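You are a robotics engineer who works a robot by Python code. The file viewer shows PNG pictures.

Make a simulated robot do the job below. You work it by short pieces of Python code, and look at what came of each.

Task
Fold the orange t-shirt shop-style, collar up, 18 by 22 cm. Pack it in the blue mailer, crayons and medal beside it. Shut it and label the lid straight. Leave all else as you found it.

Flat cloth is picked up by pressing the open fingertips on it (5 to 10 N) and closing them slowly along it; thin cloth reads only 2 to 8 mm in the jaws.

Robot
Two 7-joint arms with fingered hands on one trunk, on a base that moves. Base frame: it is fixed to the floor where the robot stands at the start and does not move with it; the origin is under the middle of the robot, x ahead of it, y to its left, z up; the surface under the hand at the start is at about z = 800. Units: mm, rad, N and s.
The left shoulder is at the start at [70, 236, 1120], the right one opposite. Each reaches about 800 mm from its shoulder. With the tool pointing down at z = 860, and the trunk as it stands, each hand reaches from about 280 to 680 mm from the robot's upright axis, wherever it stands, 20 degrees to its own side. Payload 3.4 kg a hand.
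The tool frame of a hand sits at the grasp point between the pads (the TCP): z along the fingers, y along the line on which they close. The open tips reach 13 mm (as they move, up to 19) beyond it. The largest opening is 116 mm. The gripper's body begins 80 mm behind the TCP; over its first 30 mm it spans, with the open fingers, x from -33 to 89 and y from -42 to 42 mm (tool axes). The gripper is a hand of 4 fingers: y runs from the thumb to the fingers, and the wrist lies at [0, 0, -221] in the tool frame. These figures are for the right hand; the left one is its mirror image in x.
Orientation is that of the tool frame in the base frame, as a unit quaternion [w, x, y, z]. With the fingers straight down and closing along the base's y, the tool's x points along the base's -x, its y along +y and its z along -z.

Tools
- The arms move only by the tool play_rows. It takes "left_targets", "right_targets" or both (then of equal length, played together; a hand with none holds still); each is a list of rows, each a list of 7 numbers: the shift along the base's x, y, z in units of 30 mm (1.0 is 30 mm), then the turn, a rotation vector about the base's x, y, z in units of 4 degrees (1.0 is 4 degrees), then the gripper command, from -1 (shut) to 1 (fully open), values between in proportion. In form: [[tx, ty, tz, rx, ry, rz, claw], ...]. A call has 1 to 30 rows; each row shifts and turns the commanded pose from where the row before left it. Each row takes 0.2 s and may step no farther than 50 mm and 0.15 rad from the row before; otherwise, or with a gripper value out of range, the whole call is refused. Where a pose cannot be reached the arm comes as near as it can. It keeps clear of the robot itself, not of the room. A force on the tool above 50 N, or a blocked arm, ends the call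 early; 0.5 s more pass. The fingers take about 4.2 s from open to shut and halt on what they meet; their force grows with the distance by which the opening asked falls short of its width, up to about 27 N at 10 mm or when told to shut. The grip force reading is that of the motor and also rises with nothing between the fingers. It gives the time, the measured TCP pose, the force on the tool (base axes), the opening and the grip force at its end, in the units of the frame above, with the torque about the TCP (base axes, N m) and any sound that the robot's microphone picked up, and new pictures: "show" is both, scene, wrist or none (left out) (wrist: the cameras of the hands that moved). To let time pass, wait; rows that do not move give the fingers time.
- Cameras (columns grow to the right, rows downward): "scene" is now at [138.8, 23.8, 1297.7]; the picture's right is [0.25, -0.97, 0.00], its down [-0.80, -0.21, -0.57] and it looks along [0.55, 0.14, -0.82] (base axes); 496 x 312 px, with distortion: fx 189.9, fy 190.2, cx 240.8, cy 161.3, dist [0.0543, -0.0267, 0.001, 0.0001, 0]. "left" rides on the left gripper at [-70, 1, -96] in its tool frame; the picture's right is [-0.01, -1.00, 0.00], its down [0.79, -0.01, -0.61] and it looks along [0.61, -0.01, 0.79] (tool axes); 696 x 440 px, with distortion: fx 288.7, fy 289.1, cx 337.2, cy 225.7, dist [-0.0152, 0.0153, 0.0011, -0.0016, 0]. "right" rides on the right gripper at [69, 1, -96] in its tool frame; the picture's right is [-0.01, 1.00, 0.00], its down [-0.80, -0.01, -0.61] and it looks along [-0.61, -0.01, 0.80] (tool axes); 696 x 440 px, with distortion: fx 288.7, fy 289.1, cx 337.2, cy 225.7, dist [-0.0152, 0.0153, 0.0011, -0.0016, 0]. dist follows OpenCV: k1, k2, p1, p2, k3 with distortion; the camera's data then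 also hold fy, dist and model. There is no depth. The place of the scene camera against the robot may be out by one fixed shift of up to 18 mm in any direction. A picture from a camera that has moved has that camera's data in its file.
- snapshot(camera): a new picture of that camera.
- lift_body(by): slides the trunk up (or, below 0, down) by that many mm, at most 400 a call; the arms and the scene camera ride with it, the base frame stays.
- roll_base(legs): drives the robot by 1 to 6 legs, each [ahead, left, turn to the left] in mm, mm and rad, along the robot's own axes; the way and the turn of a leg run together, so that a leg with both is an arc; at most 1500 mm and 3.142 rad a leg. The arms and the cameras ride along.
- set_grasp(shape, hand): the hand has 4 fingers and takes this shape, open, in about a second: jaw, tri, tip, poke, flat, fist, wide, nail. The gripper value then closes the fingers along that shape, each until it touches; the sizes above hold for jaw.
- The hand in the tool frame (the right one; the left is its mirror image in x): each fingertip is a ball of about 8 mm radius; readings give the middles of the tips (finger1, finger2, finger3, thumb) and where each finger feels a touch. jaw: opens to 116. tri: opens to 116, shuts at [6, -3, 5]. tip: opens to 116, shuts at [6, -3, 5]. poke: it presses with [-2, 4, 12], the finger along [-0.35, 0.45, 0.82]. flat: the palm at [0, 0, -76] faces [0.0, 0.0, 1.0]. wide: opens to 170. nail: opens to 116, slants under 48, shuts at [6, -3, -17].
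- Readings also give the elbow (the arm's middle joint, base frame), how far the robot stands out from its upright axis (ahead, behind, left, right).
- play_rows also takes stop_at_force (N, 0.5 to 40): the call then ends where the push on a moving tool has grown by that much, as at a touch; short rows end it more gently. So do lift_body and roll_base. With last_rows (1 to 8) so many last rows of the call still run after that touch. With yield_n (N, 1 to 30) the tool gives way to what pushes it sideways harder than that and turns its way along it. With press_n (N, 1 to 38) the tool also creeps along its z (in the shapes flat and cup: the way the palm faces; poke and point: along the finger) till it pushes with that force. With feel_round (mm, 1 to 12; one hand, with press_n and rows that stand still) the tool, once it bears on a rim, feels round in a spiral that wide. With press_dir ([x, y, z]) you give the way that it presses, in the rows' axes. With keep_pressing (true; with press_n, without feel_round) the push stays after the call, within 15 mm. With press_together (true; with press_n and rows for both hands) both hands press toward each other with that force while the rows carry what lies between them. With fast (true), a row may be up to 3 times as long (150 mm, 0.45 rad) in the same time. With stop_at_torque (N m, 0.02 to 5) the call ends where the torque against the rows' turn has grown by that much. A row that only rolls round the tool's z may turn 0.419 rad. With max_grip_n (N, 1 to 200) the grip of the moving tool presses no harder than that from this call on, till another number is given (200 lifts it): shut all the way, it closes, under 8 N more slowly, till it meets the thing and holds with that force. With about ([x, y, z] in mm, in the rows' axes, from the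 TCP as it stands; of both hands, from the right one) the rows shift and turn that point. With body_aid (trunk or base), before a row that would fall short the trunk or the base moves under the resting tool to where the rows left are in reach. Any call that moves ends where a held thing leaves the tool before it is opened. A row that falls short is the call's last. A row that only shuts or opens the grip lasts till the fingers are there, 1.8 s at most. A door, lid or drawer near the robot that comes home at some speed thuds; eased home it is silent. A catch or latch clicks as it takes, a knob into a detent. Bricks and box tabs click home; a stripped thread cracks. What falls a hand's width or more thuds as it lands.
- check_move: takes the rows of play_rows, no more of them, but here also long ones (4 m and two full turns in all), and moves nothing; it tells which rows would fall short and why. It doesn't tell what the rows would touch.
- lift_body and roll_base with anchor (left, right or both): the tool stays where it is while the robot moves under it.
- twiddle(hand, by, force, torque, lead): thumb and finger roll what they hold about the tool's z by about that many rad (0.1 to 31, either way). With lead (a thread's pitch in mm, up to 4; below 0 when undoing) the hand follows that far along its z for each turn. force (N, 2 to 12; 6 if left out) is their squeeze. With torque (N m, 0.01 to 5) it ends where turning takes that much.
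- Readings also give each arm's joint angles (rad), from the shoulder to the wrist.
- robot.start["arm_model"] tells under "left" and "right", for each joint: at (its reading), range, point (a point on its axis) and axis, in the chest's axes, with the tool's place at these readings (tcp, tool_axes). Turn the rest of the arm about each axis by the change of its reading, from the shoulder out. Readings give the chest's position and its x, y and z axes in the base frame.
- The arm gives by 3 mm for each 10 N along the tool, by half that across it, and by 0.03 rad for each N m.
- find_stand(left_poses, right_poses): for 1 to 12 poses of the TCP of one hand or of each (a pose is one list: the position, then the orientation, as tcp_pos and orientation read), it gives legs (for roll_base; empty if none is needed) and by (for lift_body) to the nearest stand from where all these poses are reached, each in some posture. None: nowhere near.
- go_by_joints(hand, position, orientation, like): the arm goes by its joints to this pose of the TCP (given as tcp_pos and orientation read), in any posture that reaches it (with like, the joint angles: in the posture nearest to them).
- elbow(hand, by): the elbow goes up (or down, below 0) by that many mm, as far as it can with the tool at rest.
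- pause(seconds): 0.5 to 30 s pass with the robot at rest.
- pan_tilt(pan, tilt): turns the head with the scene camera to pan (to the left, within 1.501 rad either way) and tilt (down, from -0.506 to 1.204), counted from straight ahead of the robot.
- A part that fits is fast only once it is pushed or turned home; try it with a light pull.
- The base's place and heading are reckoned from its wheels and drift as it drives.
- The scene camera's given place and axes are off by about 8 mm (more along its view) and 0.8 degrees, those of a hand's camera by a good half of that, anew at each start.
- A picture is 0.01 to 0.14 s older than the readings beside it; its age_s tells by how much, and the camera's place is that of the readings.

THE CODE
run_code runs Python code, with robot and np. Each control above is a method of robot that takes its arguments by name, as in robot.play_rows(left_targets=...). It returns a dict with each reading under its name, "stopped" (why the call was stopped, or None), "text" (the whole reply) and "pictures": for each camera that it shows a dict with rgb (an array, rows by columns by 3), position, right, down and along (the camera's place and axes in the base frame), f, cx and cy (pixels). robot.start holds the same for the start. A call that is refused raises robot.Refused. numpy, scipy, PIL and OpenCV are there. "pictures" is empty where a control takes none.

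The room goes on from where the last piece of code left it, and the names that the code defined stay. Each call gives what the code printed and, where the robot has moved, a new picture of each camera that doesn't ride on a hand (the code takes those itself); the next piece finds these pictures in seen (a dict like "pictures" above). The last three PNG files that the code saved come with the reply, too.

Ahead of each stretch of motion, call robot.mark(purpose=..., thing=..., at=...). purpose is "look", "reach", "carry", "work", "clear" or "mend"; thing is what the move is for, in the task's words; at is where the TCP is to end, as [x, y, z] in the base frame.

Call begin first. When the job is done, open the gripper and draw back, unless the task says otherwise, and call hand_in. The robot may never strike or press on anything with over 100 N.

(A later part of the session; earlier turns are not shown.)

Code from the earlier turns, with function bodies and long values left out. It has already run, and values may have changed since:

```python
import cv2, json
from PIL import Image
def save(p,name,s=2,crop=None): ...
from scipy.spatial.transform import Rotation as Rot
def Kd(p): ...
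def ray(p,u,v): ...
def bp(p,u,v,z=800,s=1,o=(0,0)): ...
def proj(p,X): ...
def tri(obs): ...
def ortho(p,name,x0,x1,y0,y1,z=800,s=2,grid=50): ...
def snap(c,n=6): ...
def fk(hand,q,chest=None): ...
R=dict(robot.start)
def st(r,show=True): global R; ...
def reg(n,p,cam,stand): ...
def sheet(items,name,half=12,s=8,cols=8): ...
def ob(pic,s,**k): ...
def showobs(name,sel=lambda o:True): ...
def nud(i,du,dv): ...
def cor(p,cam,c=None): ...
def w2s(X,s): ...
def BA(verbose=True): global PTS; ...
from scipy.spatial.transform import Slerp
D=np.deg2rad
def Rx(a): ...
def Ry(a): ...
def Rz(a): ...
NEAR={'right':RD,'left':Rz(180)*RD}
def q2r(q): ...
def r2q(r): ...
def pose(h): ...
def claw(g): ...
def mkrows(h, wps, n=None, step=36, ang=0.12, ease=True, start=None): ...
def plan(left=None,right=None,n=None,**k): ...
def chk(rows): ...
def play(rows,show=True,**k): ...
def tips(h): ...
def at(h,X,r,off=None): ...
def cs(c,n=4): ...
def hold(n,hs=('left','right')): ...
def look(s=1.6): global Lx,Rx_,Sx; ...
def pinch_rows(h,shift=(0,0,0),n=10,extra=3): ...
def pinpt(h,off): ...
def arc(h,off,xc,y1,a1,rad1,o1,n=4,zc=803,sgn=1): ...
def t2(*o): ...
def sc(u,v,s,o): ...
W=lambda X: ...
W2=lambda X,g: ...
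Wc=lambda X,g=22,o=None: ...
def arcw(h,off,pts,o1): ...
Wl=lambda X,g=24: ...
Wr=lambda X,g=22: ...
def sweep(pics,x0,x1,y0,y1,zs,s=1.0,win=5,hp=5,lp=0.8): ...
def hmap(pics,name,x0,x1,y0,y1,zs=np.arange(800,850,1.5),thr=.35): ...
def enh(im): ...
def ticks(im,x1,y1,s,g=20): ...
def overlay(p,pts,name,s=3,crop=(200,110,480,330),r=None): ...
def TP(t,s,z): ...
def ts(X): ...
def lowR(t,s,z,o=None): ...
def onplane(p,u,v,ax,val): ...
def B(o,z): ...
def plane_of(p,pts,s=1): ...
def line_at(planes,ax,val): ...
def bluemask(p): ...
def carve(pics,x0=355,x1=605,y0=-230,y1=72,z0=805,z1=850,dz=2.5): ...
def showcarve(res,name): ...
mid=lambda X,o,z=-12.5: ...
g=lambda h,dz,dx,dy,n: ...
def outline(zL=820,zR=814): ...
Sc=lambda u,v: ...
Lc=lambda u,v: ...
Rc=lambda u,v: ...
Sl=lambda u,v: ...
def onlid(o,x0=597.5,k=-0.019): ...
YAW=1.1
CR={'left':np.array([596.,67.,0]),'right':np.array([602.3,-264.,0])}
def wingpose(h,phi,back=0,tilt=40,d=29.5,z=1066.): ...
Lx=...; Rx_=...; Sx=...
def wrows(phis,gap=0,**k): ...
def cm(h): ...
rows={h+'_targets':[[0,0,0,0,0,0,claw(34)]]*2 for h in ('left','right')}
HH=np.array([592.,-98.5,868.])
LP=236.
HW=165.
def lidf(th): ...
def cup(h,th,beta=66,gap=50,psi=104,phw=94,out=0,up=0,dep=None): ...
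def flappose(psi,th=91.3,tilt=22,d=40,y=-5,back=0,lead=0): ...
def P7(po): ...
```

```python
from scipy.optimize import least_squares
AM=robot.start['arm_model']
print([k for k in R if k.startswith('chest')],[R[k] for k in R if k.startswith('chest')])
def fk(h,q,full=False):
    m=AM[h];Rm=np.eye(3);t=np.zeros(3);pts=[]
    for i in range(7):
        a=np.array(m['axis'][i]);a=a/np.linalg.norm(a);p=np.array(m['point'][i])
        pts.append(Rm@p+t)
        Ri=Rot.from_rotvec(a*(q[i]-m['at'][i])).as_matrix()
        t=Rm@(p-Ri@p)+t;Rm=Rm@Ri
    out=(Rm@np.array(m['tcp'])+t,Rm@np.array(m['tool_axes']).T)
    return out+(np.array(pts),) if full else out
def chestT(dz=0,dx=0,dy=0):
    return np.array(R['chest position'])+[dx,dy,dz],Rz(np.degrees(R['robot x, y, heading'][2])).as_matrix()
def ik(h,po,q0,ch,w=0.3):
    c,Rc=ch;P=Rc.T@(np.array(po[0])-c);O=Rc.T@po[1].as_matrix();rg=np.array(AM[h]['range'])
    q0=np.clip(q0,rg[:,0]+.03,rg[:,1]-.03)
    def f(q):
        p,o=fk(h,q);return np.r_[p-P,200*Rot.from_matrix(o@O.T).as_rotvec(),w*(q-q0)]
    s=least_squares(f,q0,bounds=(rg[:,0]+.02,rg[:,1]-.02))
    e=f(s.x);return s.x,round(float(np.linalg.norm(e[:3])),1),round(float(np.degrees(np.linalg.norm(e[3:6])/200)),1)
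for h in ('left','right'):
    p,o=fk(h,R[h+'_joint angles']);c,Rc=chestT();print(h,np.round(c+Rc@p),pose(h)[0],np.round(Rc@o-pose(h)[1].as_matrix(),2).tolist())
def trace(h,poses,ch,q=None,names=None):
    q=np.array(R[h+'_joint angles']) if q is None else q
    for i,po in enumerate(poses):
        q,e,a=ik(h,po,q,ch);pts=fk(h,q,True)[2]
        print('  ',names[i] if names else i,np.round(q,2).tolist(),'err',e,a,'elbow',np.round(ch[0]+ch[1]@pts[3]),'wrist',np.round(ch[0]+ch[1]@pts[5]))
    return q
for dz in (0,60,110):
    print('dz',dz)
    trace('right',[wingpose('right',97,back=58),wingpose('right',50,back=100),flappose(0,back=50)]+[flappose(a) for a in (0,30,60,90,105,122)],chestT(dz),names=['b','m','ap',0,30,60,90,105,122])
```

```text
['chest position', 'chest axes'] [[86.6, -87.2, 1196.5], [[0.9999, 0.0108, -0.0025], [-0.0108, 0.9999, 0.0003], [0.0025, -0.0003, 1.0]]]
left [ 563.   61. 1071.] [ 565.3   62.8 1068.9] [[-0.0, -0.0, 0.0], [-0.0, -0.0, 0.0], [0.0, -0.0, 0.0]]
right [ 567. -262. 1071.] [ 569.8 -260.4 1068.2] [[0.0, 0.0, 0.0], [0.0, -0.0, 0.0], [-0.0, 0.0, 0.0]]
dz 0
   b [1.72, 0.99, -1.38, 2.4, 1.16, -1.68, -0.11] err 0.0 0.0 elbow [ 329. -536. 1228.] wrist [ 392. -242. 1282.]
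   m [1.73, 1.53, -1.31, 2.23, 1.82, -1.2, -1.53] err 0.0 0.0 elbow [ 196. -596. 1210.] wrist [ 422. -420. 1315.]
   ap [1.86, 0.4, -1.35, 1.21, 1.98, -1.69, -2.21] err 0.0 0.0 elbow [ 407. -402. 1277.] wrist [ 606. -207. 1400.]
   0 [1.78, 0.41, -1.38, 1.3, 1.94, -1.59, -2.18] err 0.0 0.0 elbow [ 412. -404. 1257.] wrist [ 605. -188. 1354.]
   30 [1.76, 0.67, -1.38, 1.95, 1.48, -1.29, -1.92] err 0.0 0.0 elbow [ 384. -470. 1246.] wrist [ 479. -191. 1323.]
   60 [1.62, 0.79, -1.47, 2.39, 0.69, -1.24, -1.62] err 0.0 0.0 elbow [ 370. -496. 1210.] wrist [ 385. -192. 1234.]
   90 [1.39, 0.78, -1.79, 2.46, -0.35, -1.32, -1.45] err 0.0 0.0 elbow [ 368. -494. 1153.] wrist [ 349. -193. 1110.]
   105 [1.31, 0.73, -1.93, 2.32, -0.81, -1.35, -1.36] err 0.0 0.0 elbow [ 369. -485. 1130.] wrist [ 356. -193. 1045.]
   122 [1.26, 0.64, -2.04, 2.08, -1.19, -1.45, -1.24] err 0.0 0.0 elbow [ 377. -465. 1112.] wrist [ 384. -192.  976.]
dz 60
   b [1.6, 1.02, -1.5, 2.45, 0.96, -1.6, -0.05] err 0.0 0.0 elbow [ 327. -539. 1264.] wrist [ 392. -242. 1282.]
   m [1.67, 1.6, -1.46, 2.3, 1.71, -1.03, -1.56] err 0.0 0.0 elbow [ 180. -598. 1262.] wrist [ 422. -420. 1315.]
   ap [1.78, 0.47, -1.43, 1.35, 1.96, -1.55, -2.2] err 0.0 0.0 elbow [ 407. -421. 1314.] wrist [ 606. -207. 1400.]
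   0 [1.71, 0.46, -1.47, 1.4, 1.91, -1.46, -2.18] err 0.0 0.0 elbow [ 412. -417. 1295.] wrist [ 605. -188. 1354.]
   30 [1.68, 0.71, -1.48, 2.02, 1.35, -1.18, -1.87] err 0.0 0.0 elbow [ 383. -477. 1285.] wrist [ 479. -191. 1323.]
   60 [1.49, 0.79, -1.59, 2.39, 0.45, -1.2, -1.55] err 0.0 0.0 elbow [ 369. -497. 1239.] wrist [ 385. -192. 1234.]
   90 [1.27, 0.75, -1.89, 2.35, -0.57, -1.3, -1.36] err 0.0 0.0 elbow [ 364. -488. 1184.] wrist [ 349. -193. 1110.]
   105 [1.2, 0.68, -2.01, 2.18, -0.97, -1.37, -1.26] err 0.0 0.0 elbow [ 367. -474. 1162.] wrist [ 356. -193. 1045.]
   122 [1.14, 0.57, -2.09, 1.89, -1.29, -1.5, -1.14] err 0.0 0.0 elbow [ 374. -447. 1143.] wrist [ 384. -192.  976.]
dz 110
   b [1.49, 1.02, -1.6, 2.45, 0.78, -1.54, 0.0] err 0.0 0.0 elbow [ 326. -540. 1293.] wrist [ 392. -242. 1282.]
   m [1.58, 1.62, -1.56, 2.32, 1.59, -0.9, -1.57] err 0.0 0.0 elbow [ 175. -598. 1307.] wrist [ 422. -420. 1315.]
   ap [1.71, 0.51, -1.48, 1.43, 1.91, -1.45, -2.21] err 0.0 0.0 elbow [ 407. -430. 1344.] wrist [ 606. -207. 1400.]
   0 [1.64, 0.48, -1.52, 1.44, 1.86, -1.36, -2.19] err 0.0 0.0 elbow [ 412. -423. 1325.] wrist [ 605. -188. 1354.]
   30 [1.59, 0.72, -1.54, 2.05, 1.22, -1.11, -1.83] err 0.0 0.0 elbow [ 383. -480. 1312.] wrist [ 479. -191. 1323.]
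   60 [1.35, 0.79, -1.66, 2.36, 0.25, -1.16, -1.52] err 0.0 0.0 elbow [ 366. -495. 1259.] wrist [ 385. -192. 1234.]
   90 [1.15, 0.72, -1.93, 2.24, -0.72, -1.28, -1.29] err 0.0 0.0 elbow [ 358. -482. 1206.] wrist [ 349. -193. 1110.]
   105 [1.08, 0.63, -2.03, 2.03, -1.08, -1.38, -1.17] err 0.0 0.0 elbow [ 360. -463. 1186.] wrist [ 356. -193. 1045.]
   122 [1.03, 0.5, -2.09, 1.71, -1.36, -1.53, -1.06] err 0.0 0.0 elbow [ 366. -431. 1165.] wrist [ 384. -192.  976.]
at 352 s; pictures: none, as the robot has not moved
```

```python
for dz in (100,150):
  for h in ('left','right'):
    print('dz',dz,h)
    ths=(91,80,70,50,30,15,8)
    trace(h,[wingpose(h,97,back=58),cup(h,91,out=30)]+[cup(h,t) for t in ths],chestT(dz),names=['b','ap',*ths])
```

```text
dz 100 left
   b [1.5, 0.86, -1.56, 2.41, 0.81, -1.64, 0.08] err 0.0 0.0 elbow [ 348.  340. 1284.] wrist [ 387.   37. 1282.]
   ap [1.14, 0.55, -0.88, 1.01, 1.91, -1.88, -1.22] err 0.0 0.0 elbow [ 380.  275. 1211.] wrist [ 677.  215. 1245.]
   91 [1.11, 0.51, -0.9, 1.01, 1.89, -1.83, -1.22] err 0.0 0.0 elbow [ 381.  265. 1202.] wrist [ 677.  193. 1224.]
   80 [0.93, 0.74, -0.83, 1.5, 1.87, -1.64, -1.16] err 0.0 0.0 elbow [ 335.  319. 1184.] wrist [ 607.  192. 1234.]
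   70 [0.78, 0.92, -0.78, 1.82, 1.81, -1.44, -1.17] err 0.0 0.0 elbow [ 292.  355. 1182.] wrist [ 543.  191. 1232.]
   50 [0.5, 1.3, -0.82, 2.29, 1.61, -0.9, -1.25] err 0.0 0.0 elbow [ 211.  407. 1225.] wrist [ 421.  188. 1196.]
   30 [0.13, 1.48, -0.94, 2.46, 0.77, -0.36, -0.98] err 0.0 0.0 elbow [ 172.  419. 1251.] wrist [ 319.  186. 1119.]
   15 [-0.69, 1.15, -0.39, 2.33, 0.24, -0.19, -1.09] err 0.0 0.0 elbow [  92.  393. 1186.] wrist [ 263.  185. 1042.]
   8 [-0.73, 0.99, -0.4, 2.21, 0.11, -0.05, -1.2] err 0.0 0.0 elbow [  63.  370. 1161.] wrist [ 245.  185. 1001.]
dz 100 right
   b [1.52, 1.02, -1.58, 2.46, 0.81, -1.55, -0.01] err 0.0 0.0 elbow [ 326. -540. 1287.] wrist [ 392. -242. 1282.]
   ap [1.18, 0.58, -0.93, 0.93, 1.93, -1.93, -1.31] err 0.0 0.0 elbow [ 388. -451. 1221.] wrist [ 689. -408. 1245.]
   91 [1.15, 0.54, -0.94, 0.94, 1.92, -1.88, -1.31] err 0.0 0.0 elbow [ 389. -443. 1211.] wrist [ 688. -387. 1224.]
   80 [0.97, 0.8, -0.87, 1.45, 1.92, -1.67, -1.25] err 0.0 0.0 elbow [ 339. -502. 1195.] wrist [ 619. -388. 1234.]
   70 [0.81, 1.0, -0.82, 1.78, 1.89, -1.46, -1.27] err 0.0 0.0 elbow [ 292. -541. 1197.] wrist [ 555. -390. 1232.]
   50 [0.58, 1.42, -0.9, 2.25, 1.79, -0.86, -1.44] err 0.0 0.0 elbow [ 208. -590. 1253.] wrist [ 433. -392. 1196.]
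   30 [0.37, 1.61, -1.17, 2.42, 1.18, -0.23, -1.36] err 0.0 0.0 elbow [ 175. -598. 1284.] wrist [ 331. -394. 1119.]
   15 [0.25, 1.5, -1.39, 2.3, 1.87, 0.23, -2.48] err 0.0 0.0 elbow [ 176. -594. 1250.] wrist [ 275. -395. 1042.]
   8 [0.2, 1.4, -1.45, 2.18, 1.54, 0.38, -2.31] err 0.0 0.0 elbow [ 178. -588. 1224.] wrist [ 256. -395. 1001.]
dz 150 left
   b [1.4, 0.86, -1.67, 2.38, 0.64, -1.58, 0.12] err 0.0 0.0 elbow [ 347.  338. 1311.] wrist [ 387.   37. 1282.]
   ap [1.06, 0.52, -0.88, 0.95, 1.84, -1.84, -1.32] err 0.0 0.0 elbow [ 376.  267. 1243.] wrist [ 677.  215. 1245.]
   91 [1.04, 0.47, -0.9, 0.93, 1.82, -1.79, -1.33] err 0.0 0.0 elbow [ 378.  255. 1234.] wrist [ 677.  193. 1224.]
   80 [0.84, 0.71, -0.83, 1.44, 1.8, -1.59, -1.25] err 0.0 0.0 elbow [ 328.  312. 1214.] wrist [ 607.  192. 1234.]
   70 [0.68, 0.89, -0.79, 1.77, 1.74, -1.39, -1.26] err 0.0 0.0 elbow [ 283.  349. 1213.] wrist [ 543.  191. 1232.]
   50 [0.36, 1.22, -0.82, 2.21, 1.51, -0.85, -1.33] err 0.0 0.0 elbow [ 208.  399. 1249.] wrist [ 421.  188. 1196.]
   30 [-0.14, 1.3, -0.75, 2.31, 0.8, -0.36, -1.19] err 0.0 0.0 elbow [ 157.  407. 1254.] wrist [ 319.  186. 1119.]
   15 [-0.56, 1.03, -0.53, 2.14, 0.45, -0.12, -1.39] err 0.0 0.0 elbow [  89.  375. 1204.] wrist [ 263.  185. 1042.]
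   8 [-0.58, 0.92, -0.56, 2.0, 0.36, 0.04, -1.49] err 0.0 0.0 elbow [  72.  356. 1185.] wrist [ 245.  185. 1001.]
dz 150 right
   b [1.41, 1.01, -1.68, 2.43, 0.63, -1.49, 0.04] err 0.0 0.0 elbow [ 326. -538. 1316.] wrist [ 392. -242. 1282.]
   ap [1.11, 0.54, -0.91, 0.86, 1.85, -1.9, -1.41] err 0.0 0.0 elbow [ 386. -442. 1252.] wrist [ 689. -408. 1245.]
   91 [1.08, 0.49, -0.93, 0.85, 1.84, -1.84, -1.42] err 0.0 0.0 elbow [ 387. -431. 1243.] wrist [ 688. -387. 1224.]
   80 [0.87, 0.76, -0.85, 1.39, 1.84, -1.63, -1.34] err 0.0 0.0 elbow [ 333. -495. 1223.] wrist [ 619. -388. 1234.]
   70 [0.7, 0.95, -0.81, 1.72, 1.81, -1.41, -1.35] err 0.0 0.0 elbow [ 286. -534. 1225.] wrist [ 555. -390. 1232.]
   50 [0.41, 1.33, -0.86, 2.17, 1.69, -0.82, -1.5] err 0.0 0.0 elbow [ 210. -584. 1275.] wrist [ 433. -392. 1196.]
   30 [0.08, 1.46, -0.98, 2.28, 1.11, -0.21, -1.42] err 0.0 0.0 elbow [ 179. -593. 1294.] wrist [ 331. -394. 1119.]
   15 [-0.13, 1.32, -1.03, 2.11, 1.57, 0.17, -2.29] err 0.0 0.0 elbow [ 162. -583. 1254.] wrist [ 275. -395. 1042.]
   8 [-0.08, 1.23, -1.16, 1.97, 1.25, 0.33, -2.11] err 0.0 0.0 elbow [ 160. -573. 1230.] wrist [ 256. -395. 1001.]
at 352 s; pictures: none, as the robot has not moved
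```

```python
def longrows(h,poses,gap=44):
    p,r=pose(h);rows=[]
    for P,O in poses:
        rows.append([*map(float,(P-p)/30),*map(float,(O*r.inv()).as_rotvec()/D(4)),claw(gap)]);p,r=P,O
    return rows
Rp=[wingpose('right',97,back=50),wingpose('right',50,back=110),flappose(0,back=50)]+[flappose(a) for a in (0,30,60,90,105,122)]
Lp=[wingpose('left',97,back=50),wingpose('left',50,back=110),cup('left',91,out=50)]+[cup('left',91,out=50)]*6
print(robot.check_move(right_targets=longrows('right',Rp),left_targets=longrows('left',Lp))['text'])
print(robot.check_move(right_targets=longrows('right',Rp))['text'])
for h in ('left','right'):
    Lp=[wingpose(h,97,back=50),wingpose(h,50,back=110),cup(h,91,out=30)]+[cup(h,t) for t in (91,85,80,70,50)]
    print(h,robot.check_move(**{h+'_targets':longrows(h,Lp)})['text'])
```

```text
every row is in reach
left fingertips at the last pose, as now bent (base frame): [[569.0, 69.0, 1136.0], [604.0, 58.0, 1125.0], [602.0, 93.0, 1089.0], [567.0, 104.0, 1100.0]]
right fingertips at the last pose, as now bent (base frame): [[583.0, -120.0, 1065.0], [571.0, -85.0, 1058.0], [545.0, -86.0, 1101.0], [556.0, -120.0, 1108.0]]
every row is in reach
right fingertips at the last pose, as now bent (base frame): [[583.0, -120.0, 1065.0], [571.0, -85.0, 1058.0], [545.0, -86.0, 1101.0], [556.0, -120.0, 1108.0]]
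left every row is in reach
left fingertips at the last pose, as now bent (base frame): [[421.0, 31.0, 1030.0], [454.0, 20.0, 1044.0], [476.0, 55.0, 1016.0], [443.0, 66.0, 1002.0]]
right every row is in reach
right fingertips at the last pose, as now bent (base frame): [[426.0, -233.0, 1030.0], [459.0, -221.0, 1044.0], [483.0, -256.0, 1017.0], [451.0, -268.0, 1004.0]]
at 352 s; pictures: scene
```

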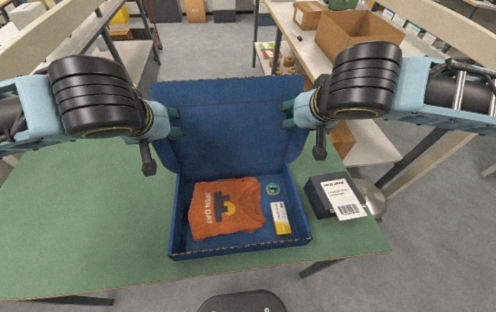

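```python
from scipy.spatial import cKDTree
def handballs(h,p,r,g):
    s=1 if h=='right' else -1;B_=[]
    for x in (-19,19):
        for y in (-1,1):
            ch=np.array([[x,y*(g/2+8),5,8],[x,y*(g*.45+24),-8,9],[x,y*(32+g*.34),-30,11],[x,y*25,-80,12]],float)
            for i in range(3):
                for t in np.linspace(0,1,4 if i<2 else 6)[:-1]: B_.append(ch[i]*(1-t)+ch[i+1]*t)
    for z in (-110,-140): B_.append([0,0,z,42])
    for z in (-180,-221): B_.append([0,0,z,50])
    B_+=[[s*75,0,-100,19],[s*50,0,-110,12],[-s*45,0,-150,20]]
    B_=np.array(B_,float);return p+r.apply(B_[:,:3]),B_[:,3]
def lidcloud(th,psi,phl,phr,box=True):
    u,y,n=lidf(th);P=[]
    a,b=np.meshgrid(np.arange(0,LP+1,4.),np.arange(-HW,HW+1,5.));P.append(HH+a.reshape(-1,1)*u+b.reshape(-1,1)*y)
    a,b=np.meshgrid(np.arange(0,59,2.9),np.arange(-162,163,4.));f=u*np.cos(D(psi))-n*np.sin(D(psi));P.append(HH+LP*u+a.reshape(-1,1)*f+b.reshape(-1,1)*y)
    for s,ph in ((1,phl),(-1,phr)):
        a,b=np.meshgrid(np.arange(0,56,2.75),np.arange(60,230,3.));m=(b<=229-a*.4);a=a[m];b=b[m]
        f=s*y*np.cos(D(ph))-n*np.sin(D(ph));P.append(HH+s*HW*y+a[:,None]*f+b[:,None]*u)
    if box:
        u0,y0,n0=lidf(0)
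        for s in (1,-1):
            a,b=np.meshgrid(np.arange(0,242,3.),[169,173,178]);P.append(HH+a.reshape(-1,1)*u0+s*b.reshape(-1,1)*y0)
        a=np.arange(-178,179,3.);P.append(HH+239.5*u0+a[:,None]*y0-[0,0,2])
        a,b=np.meshgrid(np.arange(389,545,5.),np.arange(-443,-323,5.));P.append(np.c_[a.ravel(),b.ravel(),np.full(a.size,874.)])
    return cKDTree(np.vstack(P))
def clear(h,p,r,g,T):
    c,rad=handballs(h,p,r,g);d=T.query(c)[0]-rad-1.5;return round(float(d.min()),1),int(d.argmin())
def sweep(rows,T):
    for k,v in rows.items():
        h=k.split('_')[0];p,r=pose(h);out=[]
        for w in v:
            p=p+np.array(w[:3])*30;r=Rot.from_rotvec(np.array(w[3:6])*D(4))*r;out.append(clear(h,p,r,(w[6]+1)*58,T)[0])
        print(h,out)
def slerp2(a,b,t): return Slerp([0,1],Rot.concatenate([a,b]))(t)
T0=lidcloud(91.3,0,66,66)
bR=wingpose('right',97,back=50);aR=flappose(0,back=48)
bL=wingpose('left',97,back=50);wL=cup('left',91,out=30);wL=(wL[0]+[0,45,5],wL[1])
rows=plan(right=[(bR[0]+[0,-4,0],bR[1],34),([535,-215,1175],slerp2(bR[1],aR[1],.35),34),([570,-155,1203],slerp2(bR[1],aR[1],.8),34),(*aR,34)],
          left=[(bL[0]+[0,4,0],bL[1],34),([535,95,1135],slerp2(bL[1],wL[1],.35),42),([562,115,1130],slerp2(bL[1],wL[1],.8),50),(*wL,50)],ang=0.13)
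sweep(rows,T0);r=chk(rows)
```

```text
left [-3.0, 17.7, 24.0, 30.7, 31.5, 31.2, 31.2, 30.4, 28.4, 24.2, 19.6, 14.9, 10.5, 7.0, 8.9, 11.9]
right [0.5, 21.1, 34.3, 35.2, 32.6, 33.1, 34.5, 35.1, 35.3, 35.5, 30.6, 25.1, 21.0, 17.6, 18.8, 22.2]
check 16 rows: every row is in reach
left fingertips at the last pose, as now bent (base frame): [[569.0, 100.0, 1127.0], [604.0, 89.0, 1116.0], [602.0, 124.0, 1080.0], [568.0, 135.0, 1091.0]]
right fingertips at the last pose, as now bent (base frame): [[576.0, -138.0, 1181.0], [575.0, -103.0, 1195.0], [625.0, -102.0, 1194.0], [627.0, -137.0, 1181.0]]
at 352 s; pictures: scene
```

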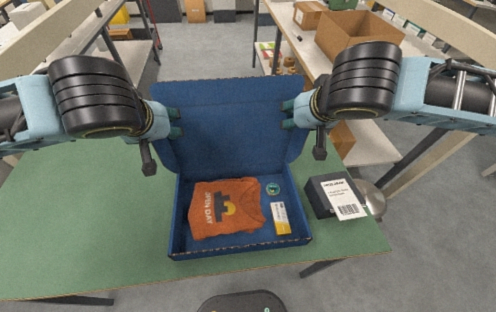

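```python
robot.mark(purpose='reach',thing='tuck flap of the mailer lid',at=aR[0].tolist())
play(rows)
look(1.5)
```

```text
t 356.9 stopped None base [83.1, -85.9, 0.01] chest [87.8, -86.1, 1196.4]
  left [588.0, 114.5, 1107.2] [0.378, 0.903, -0.066, -0.194] F [0.0, -0.9, -0.1] gap 49.5 gf 0.0 q [1.47, 0.68, -1.16, 0.99, 2.22, -1.96, -1.17] el [378.0, 304.0, 1185.0]
  right [600.9, -122.2, 1192.3] [-0.126, 0.699, -0.69, -0.143] F [-1.0, -1.6, 1.1] gap 33.8 gf 0.0 q [1.78, 0.39, -1.21, 1.24, 1.87, -1.75, -2.17] el [412.0, -399.0, 1260.0]
  > left joints allow a turn about the tool's z of: [1.745, -4.363]
  > right joints allow a turn about the tool's z of: [5.585, -0.698]
at 357 s; pictures: scene, a.png, b.png, c.png
```

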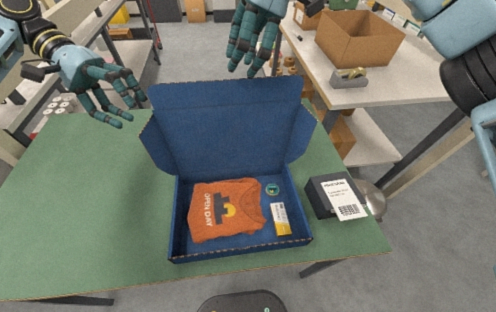

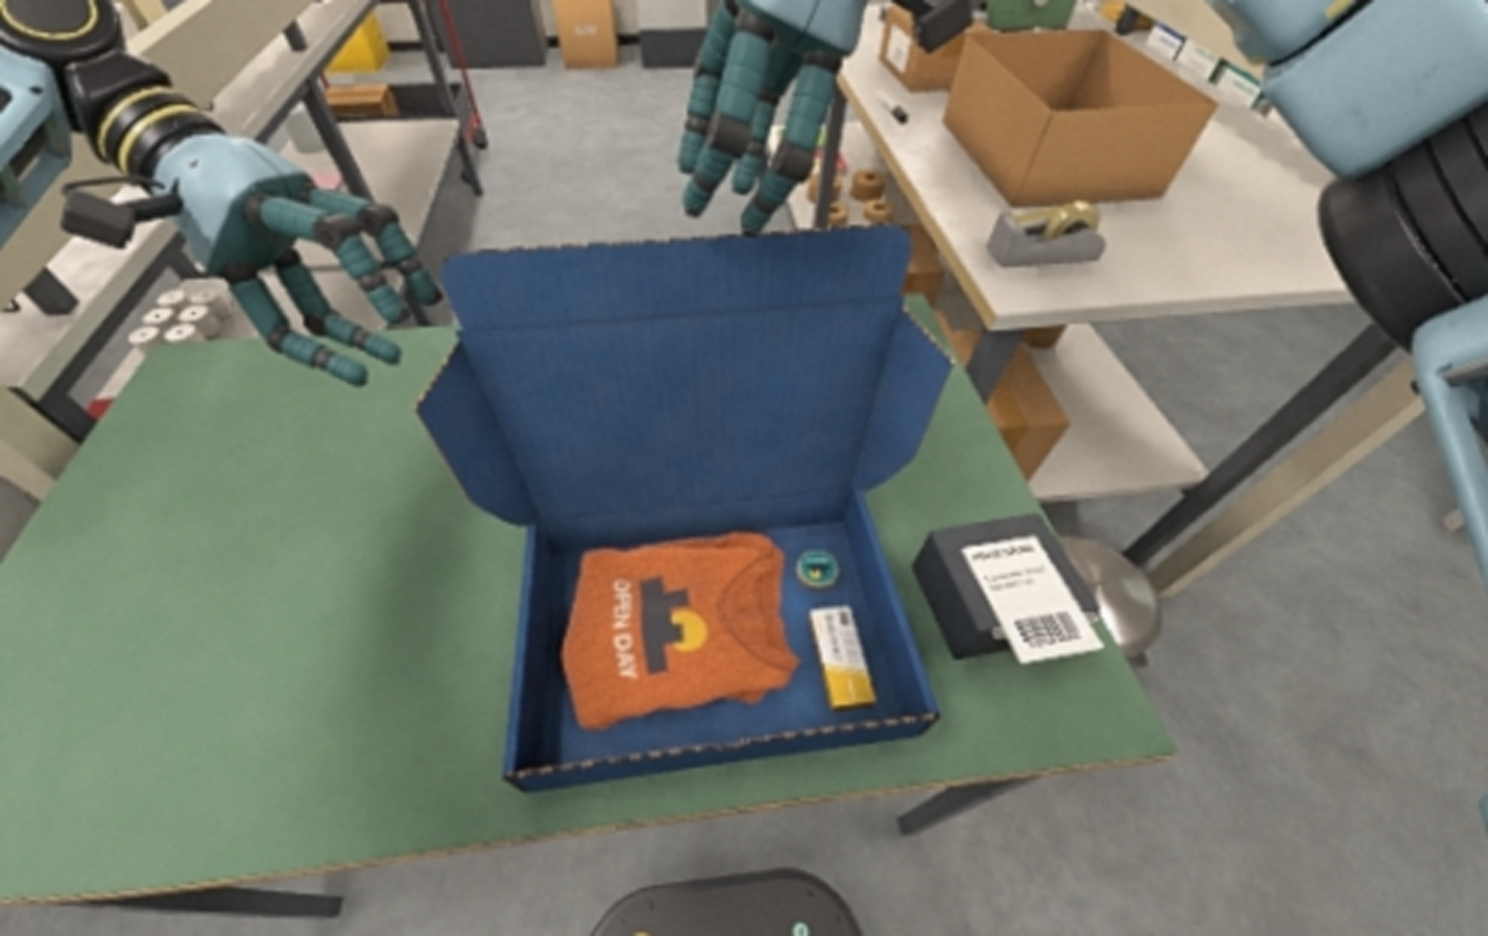

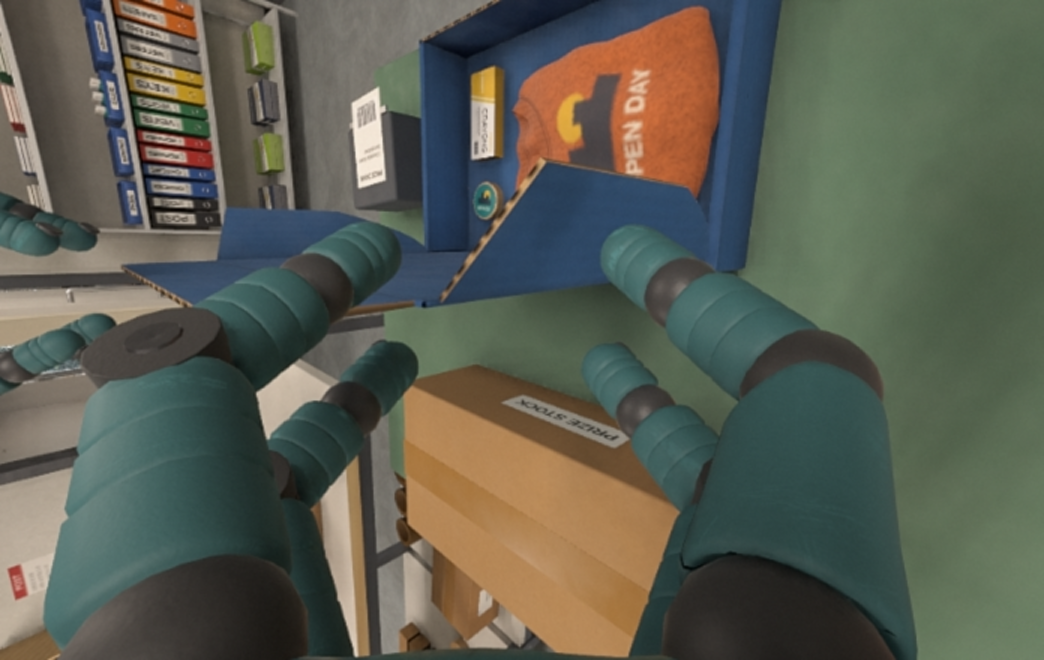

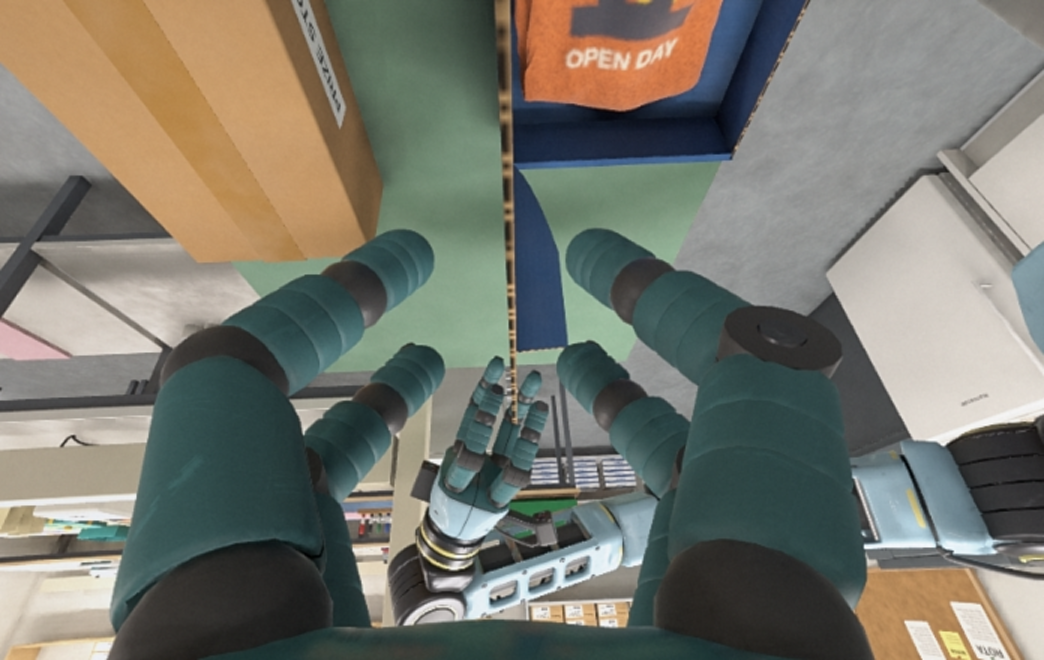

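```python
print('L tip',tri([(Sx,417,408,3),(Lx,541,158,1.5),(Rx_,567,347,1.5)]))
print('L crease top',tri([(Sx,459,340,3),(Lx,442,302,1.5)]))
print('R tip',tri([(Sx,951,360,3),(Lx,226,209,1.5)]))
print('R crease top',tri([(Sx,905,311,3),(Lx,218,258,1.5)]))
print('front left',tri([(Sx,505,777,3),(Rx_,733,158,1.5)]),bp(Sx,505,777,867,3),bp(Rx_,733,158,867,1.5))
print('front right',tri([(Sx,938,716,3),(Lx,420,41,1.5)]),bp(Sx,938,716,867,3),bp(Lx,420,41,867,1.5))
print('flap edge',[bp(Rx_,u,v,1161,1.5).tolist() for u,v in ((503,5),(508,160),(513,340))])
def overlay(p,name,segs,s=2,crop=None):
    im=cv2.resize(np.ascontiguousarray(p['rgb']),None,fx=s,fy=s,interpolation=cv2.INTER_CUBIC)
    for a,b in segs:
        X=np.linspace(a,b,24);uv=(proj(p,X)+.5)*s-.5
        for i in range(23):
            if abs(uv[i:i+2]).max()<5000: cv2.line(im,tuple(np.round(uv[i]).astype(int)),tuple(np.round(uv[i+1]).astype(int)),(255,255,0),1)
    if crop: im=im[crop[1]*s:crop[3]*s,crop[0]*s:crop[2]*s]
    Image.fromarray(im).save(name)
save(Sx,'a.png',6,(125,60,335,275));save(Lx,'b.png',3,(60,0,540,240));save(Rx_,'c.png',3,(280,0,580,300))
```

```text
L tip (array([ 541.1,   98.3, 1075.6]), [1.2, 0.9, 0.8])
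L crease top (array([ 589.5,   71.7, 1094.6]), [0.6, 0.6])
R tip (array([ 553.8, -289.7, 1075. ]), [1.6, 1.6])
R crease top (array([ 596.5, -263. , 1090.8]), [0.5, 0.5])
front left (array([343.5,  73.5, 864.6]), [1.9, 1.9]) [343.9  74.5 867. ] [344.7  69.6 867. ]
front right (array([ 354.9, -277.7,  864.4]), [0.9, 0.9]) [ 354.9 -277.3  867. ] [ 356.2 -272.9  867. ]
flap edge [[597.3, -185.5, 1161.0], [596.2, -151.6, 1161.0], [593.5, -61.4, 1161.0]]
at 357 s; pictures: a.png, b.png, c.png
```

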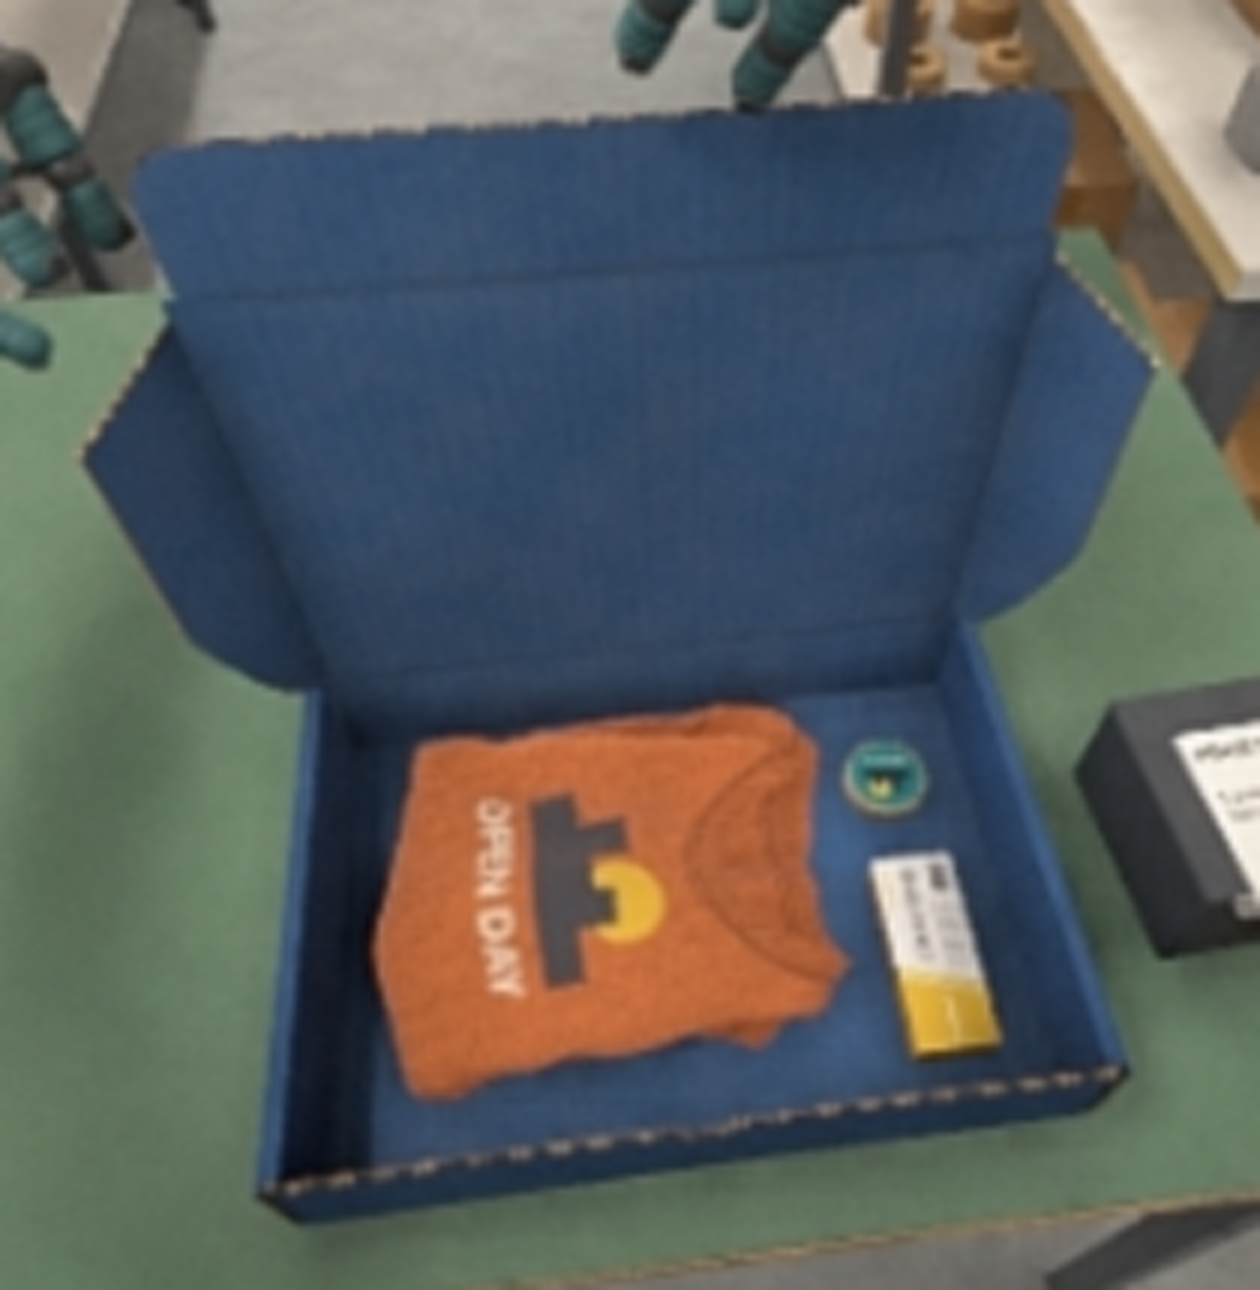

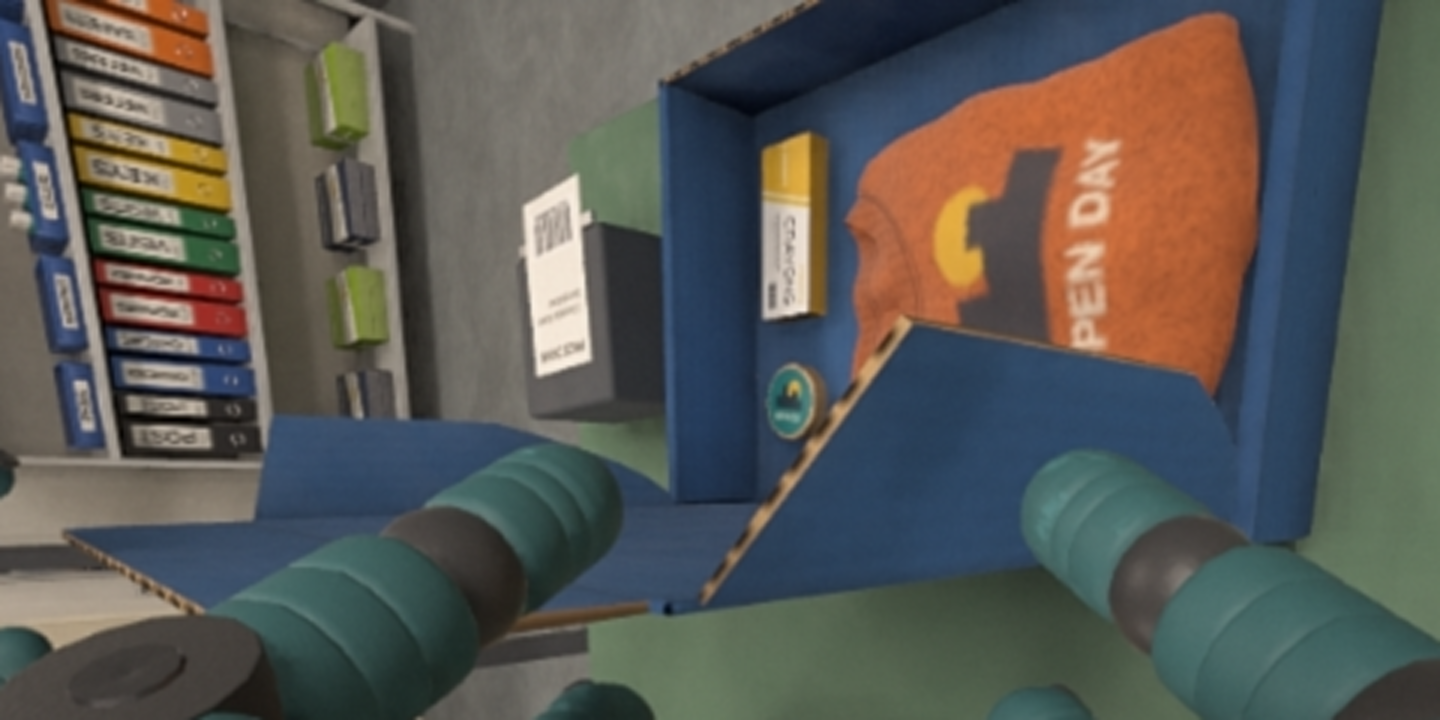

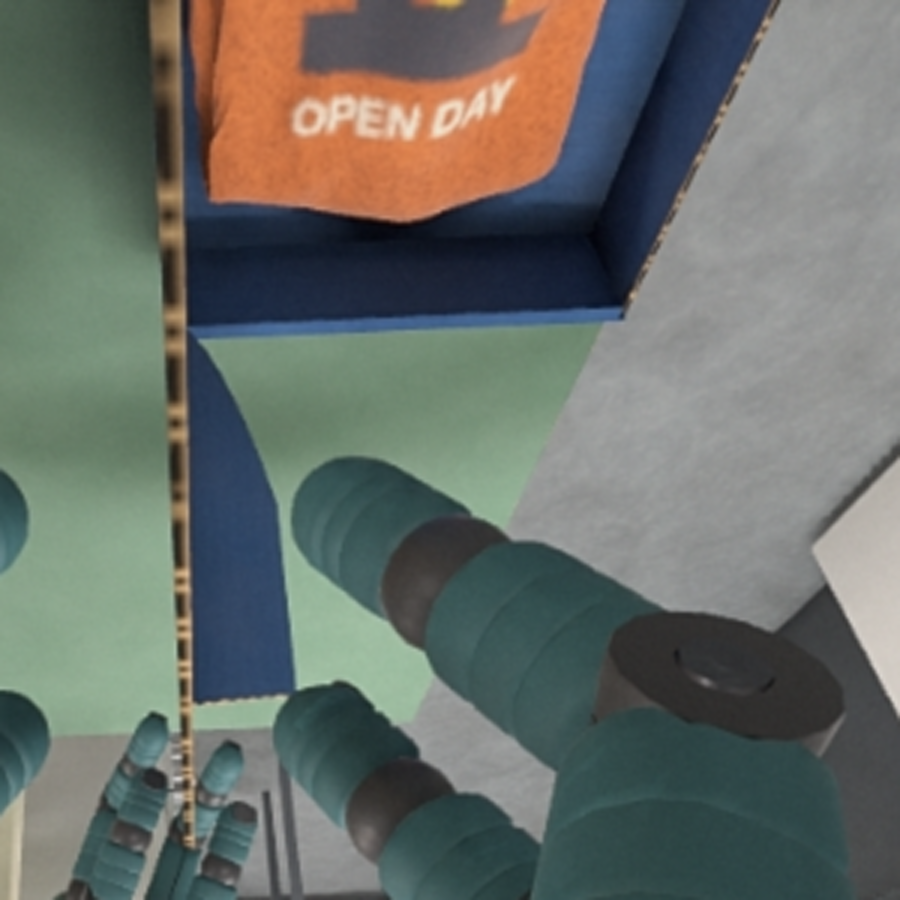

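```python
def onpl(p,u,v,P0,N):
    c,r=ray(p,u,v);t=((P0-c)@N)/(r@N);return c+t*r
def px(u,v,s,o): return (u+.5)/s-.5+o[0],(v+.5)/s-.5+o[1]
YAW=1.8;HH=np.array([589.5,-96.5,868.])
u,y,n=lidf(91.2)
for s,pts in ((1,[(Sx,*px(a,b,6,(125,60))) for a,b in ((84,458),(187,640),(230,668),(285,690),(315,688))]+[(Lx,*px(a,b,3,(60,0))) for a,b in ((905,318),(1200,378),(1232,440))]+[(Rx_,*px(a,b,3,(280,0))) for a,b in ((295,695),(277,500),(250,420),(205,345),(190,328))]),
              (-1,[(Sx,*px(a,b,6,(125,60))) for a,b in ((1155,365),(1080,555),(1030,595),(975,620))]+[(Lx,*px(a,b,3,(60,0))) for a,b in ((272,417),(492,424),(560,445),(620,468),(668,497))])):
    f=s*y*np.cos(D(60))-n*np.sin(D(60));P0=HH+s*166*y;N=np.cross(f,u)
    for p,a,b in pts:
        X=onpl(p,a,b,P0,N)-P0;print(s,round(X@u),round(X@f),round(np.degrees(np.arctan2(X@f,X@u))))
print('table edge',bp(Sx,400,846,801,3),bp(Sx,1100,760,801,3))
print('flap crease',[onpl(Sx,*px(a,b,6,(125,60)),HH,n).round(1).tolist() for a,b in ((168,303),(600,272),(1052,238))])
print('hinge',[onpl(Sx,*px(a,b,6,(125,60)),HH,n).round(1).tolist() for a,b in ((330,680),(950,622))])
print('flap crease L cam',tri([(Sx,*px(166,303,6,(125,60))),(Lx,*px(667,608,3,(60,0)))]))
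print('flap top right',tri([(Sx,*px(1040,90,6,(125,60))),(Lx,*px(64,532,3,(60,0)))]))
print('left wall inner/outer', [bp(Rx_,a,b,869,3,(280,0)).tolist() for a,b in ((200,325),(610,307),(210,337),(620,319))])
print('right wall inner/outer', [bp(Lx,a,b,869,3,(60,0)).tolist() for a,b in ((668,88),(678,498),(660,84),(670,498))])
print('left wall L cam', [bp(Lx,a,b,869,3,(60,0)).tolist() for a,b in ((1283,10),(1240,530),(1325,10),(1257,540))])
```

```text
1 210 57 15
1 108 59 29
1 73 49 33
1 29 29 45
1 9 13 55
1 202 55 15
1 82 55 34
1 34 38 48
1 208 54 14
1 98 55 29
1 49 43 41
1 5 18 74
1 -3 9 111
-1 206 54 15
-1 98 55 29
-1 53 38 36
-1 7 13 62
-1 204 55 15
-1 98 56 30
-1 61 44 35
-1 27 29 47
-1 0 8 92
table edge [315.4 174.6 801. ] [ 321.9 -433.3  801. ]
flap crease [[589.2, 68.6, 1103.0], [594.1, -85.5, 1102.5], [599.5, -258.1, 1100.7]]
hinge [[584.2, 71.9, 867.3], [594.5, -261.1, 860.0]]
flap crease L cam (array([ 589.9,   70. , 1101.7]), [0.8, 0.8])
flap top right (array([ 600. , -239.1, 1158.2]), [1.1, 1.1])
left wall inner/outer [[571.5, 68.7, 869.0], [357.4, 62.2, 869.0], [566.0, 76.1, 869.0], [348.8, 69.5, 869.0]]
right wall inner/outer [[361.9, -262.7, 869.0], [587.6, -254.6, 869.0], [358.1, -270.5, 869.0], [588.1, -263.1, 869.0]]
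left wall L cam [[419.3, 71.4, 869.0], [580.3, 81.7, 869.0], [422.9, 84.0, 869.0], [583.2, 87.9, 869.0]]
at 357 s; pictures: none, as the robot has not moved
```

```python
HH=np.array([589.5,-96.5,867.]);LP=235.;HW=166.
TH0=91.0
g0=flappose(0,th=TH0,d=39,y=-8)
print(g0[0])
rows=plan(right=[(*g0,30)],n=4)
sweep(rows,lidcloud(TH0,0,60,60))
for a in (0,30,60,90,110,120,128): print(a,clear('right',*flappose(a,th=TH0,d=39,y=-8,lead=3),4,lidcloud(TH0,180,60,60)),clear('left',*pose('left'),50,lidcloud(TH0,a,60,60)))
robot.mark(purpose='reach',thing='tuck flap of the mailer lid',at=g0[0].tolist())
play(rows,show=False)
play({'right_targets':[[0,0,0,0,0,0,-1.0]]*2},max_grip_n=20)
look(1.5)
```

```text
[ 594.671 -106.215 1145.593]
right [14.8, 12.2, 13.0, 13.5]
0 (23.3, 33) (13.7, 33)
30 (23.3, 33) (18.0, 12)
60 (23.3, 33) (21.1, 33)
90 (21.9, 33) (21.1, 33)
110 (16.7, 33) (21.1, 33)
120 (12.9, 33) (21.1, 33)
128 (7.0, 36) (21.1, 33)
t 360.2 stopped None base [83.1, -85.9, 0.01] chest [88.0, -86.1, 1196.4]
  left [588.1, 114.4, 1107.2] [0.378, 0.903, -0.066, -0.194] F [-0.1, -1.0, -0.5] gap 49.5 gf 0.1 q [1.47, 0.68, -1.16, 0.99, 2.22, -1.96, -1.17] el [378.0, 304.0, 1185.0]
  right [595.1, -105.7, 1145.0] [-0.127, 0.704, -0.683, -0.146] F [-1.4, -0.3, 0.9] gap 0.0 gf 20.4 q [1.68, 0.42, -1.23, 1.35, 1.83, -1.66, -2.14] el [415.9, -405.0, 1234.0]
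  > right_touch: [[19.5, 1.9, 4.1], [-19.4, 2.5, 3.9], [-19.2, -1.0, 3.9], [18.5, -0.8, 3.3]]
  > right joints allow a turn about the tool's z of: [5.585, -0.873]
at 360 s; pictures: scene, a.png, b.png, c.png
```

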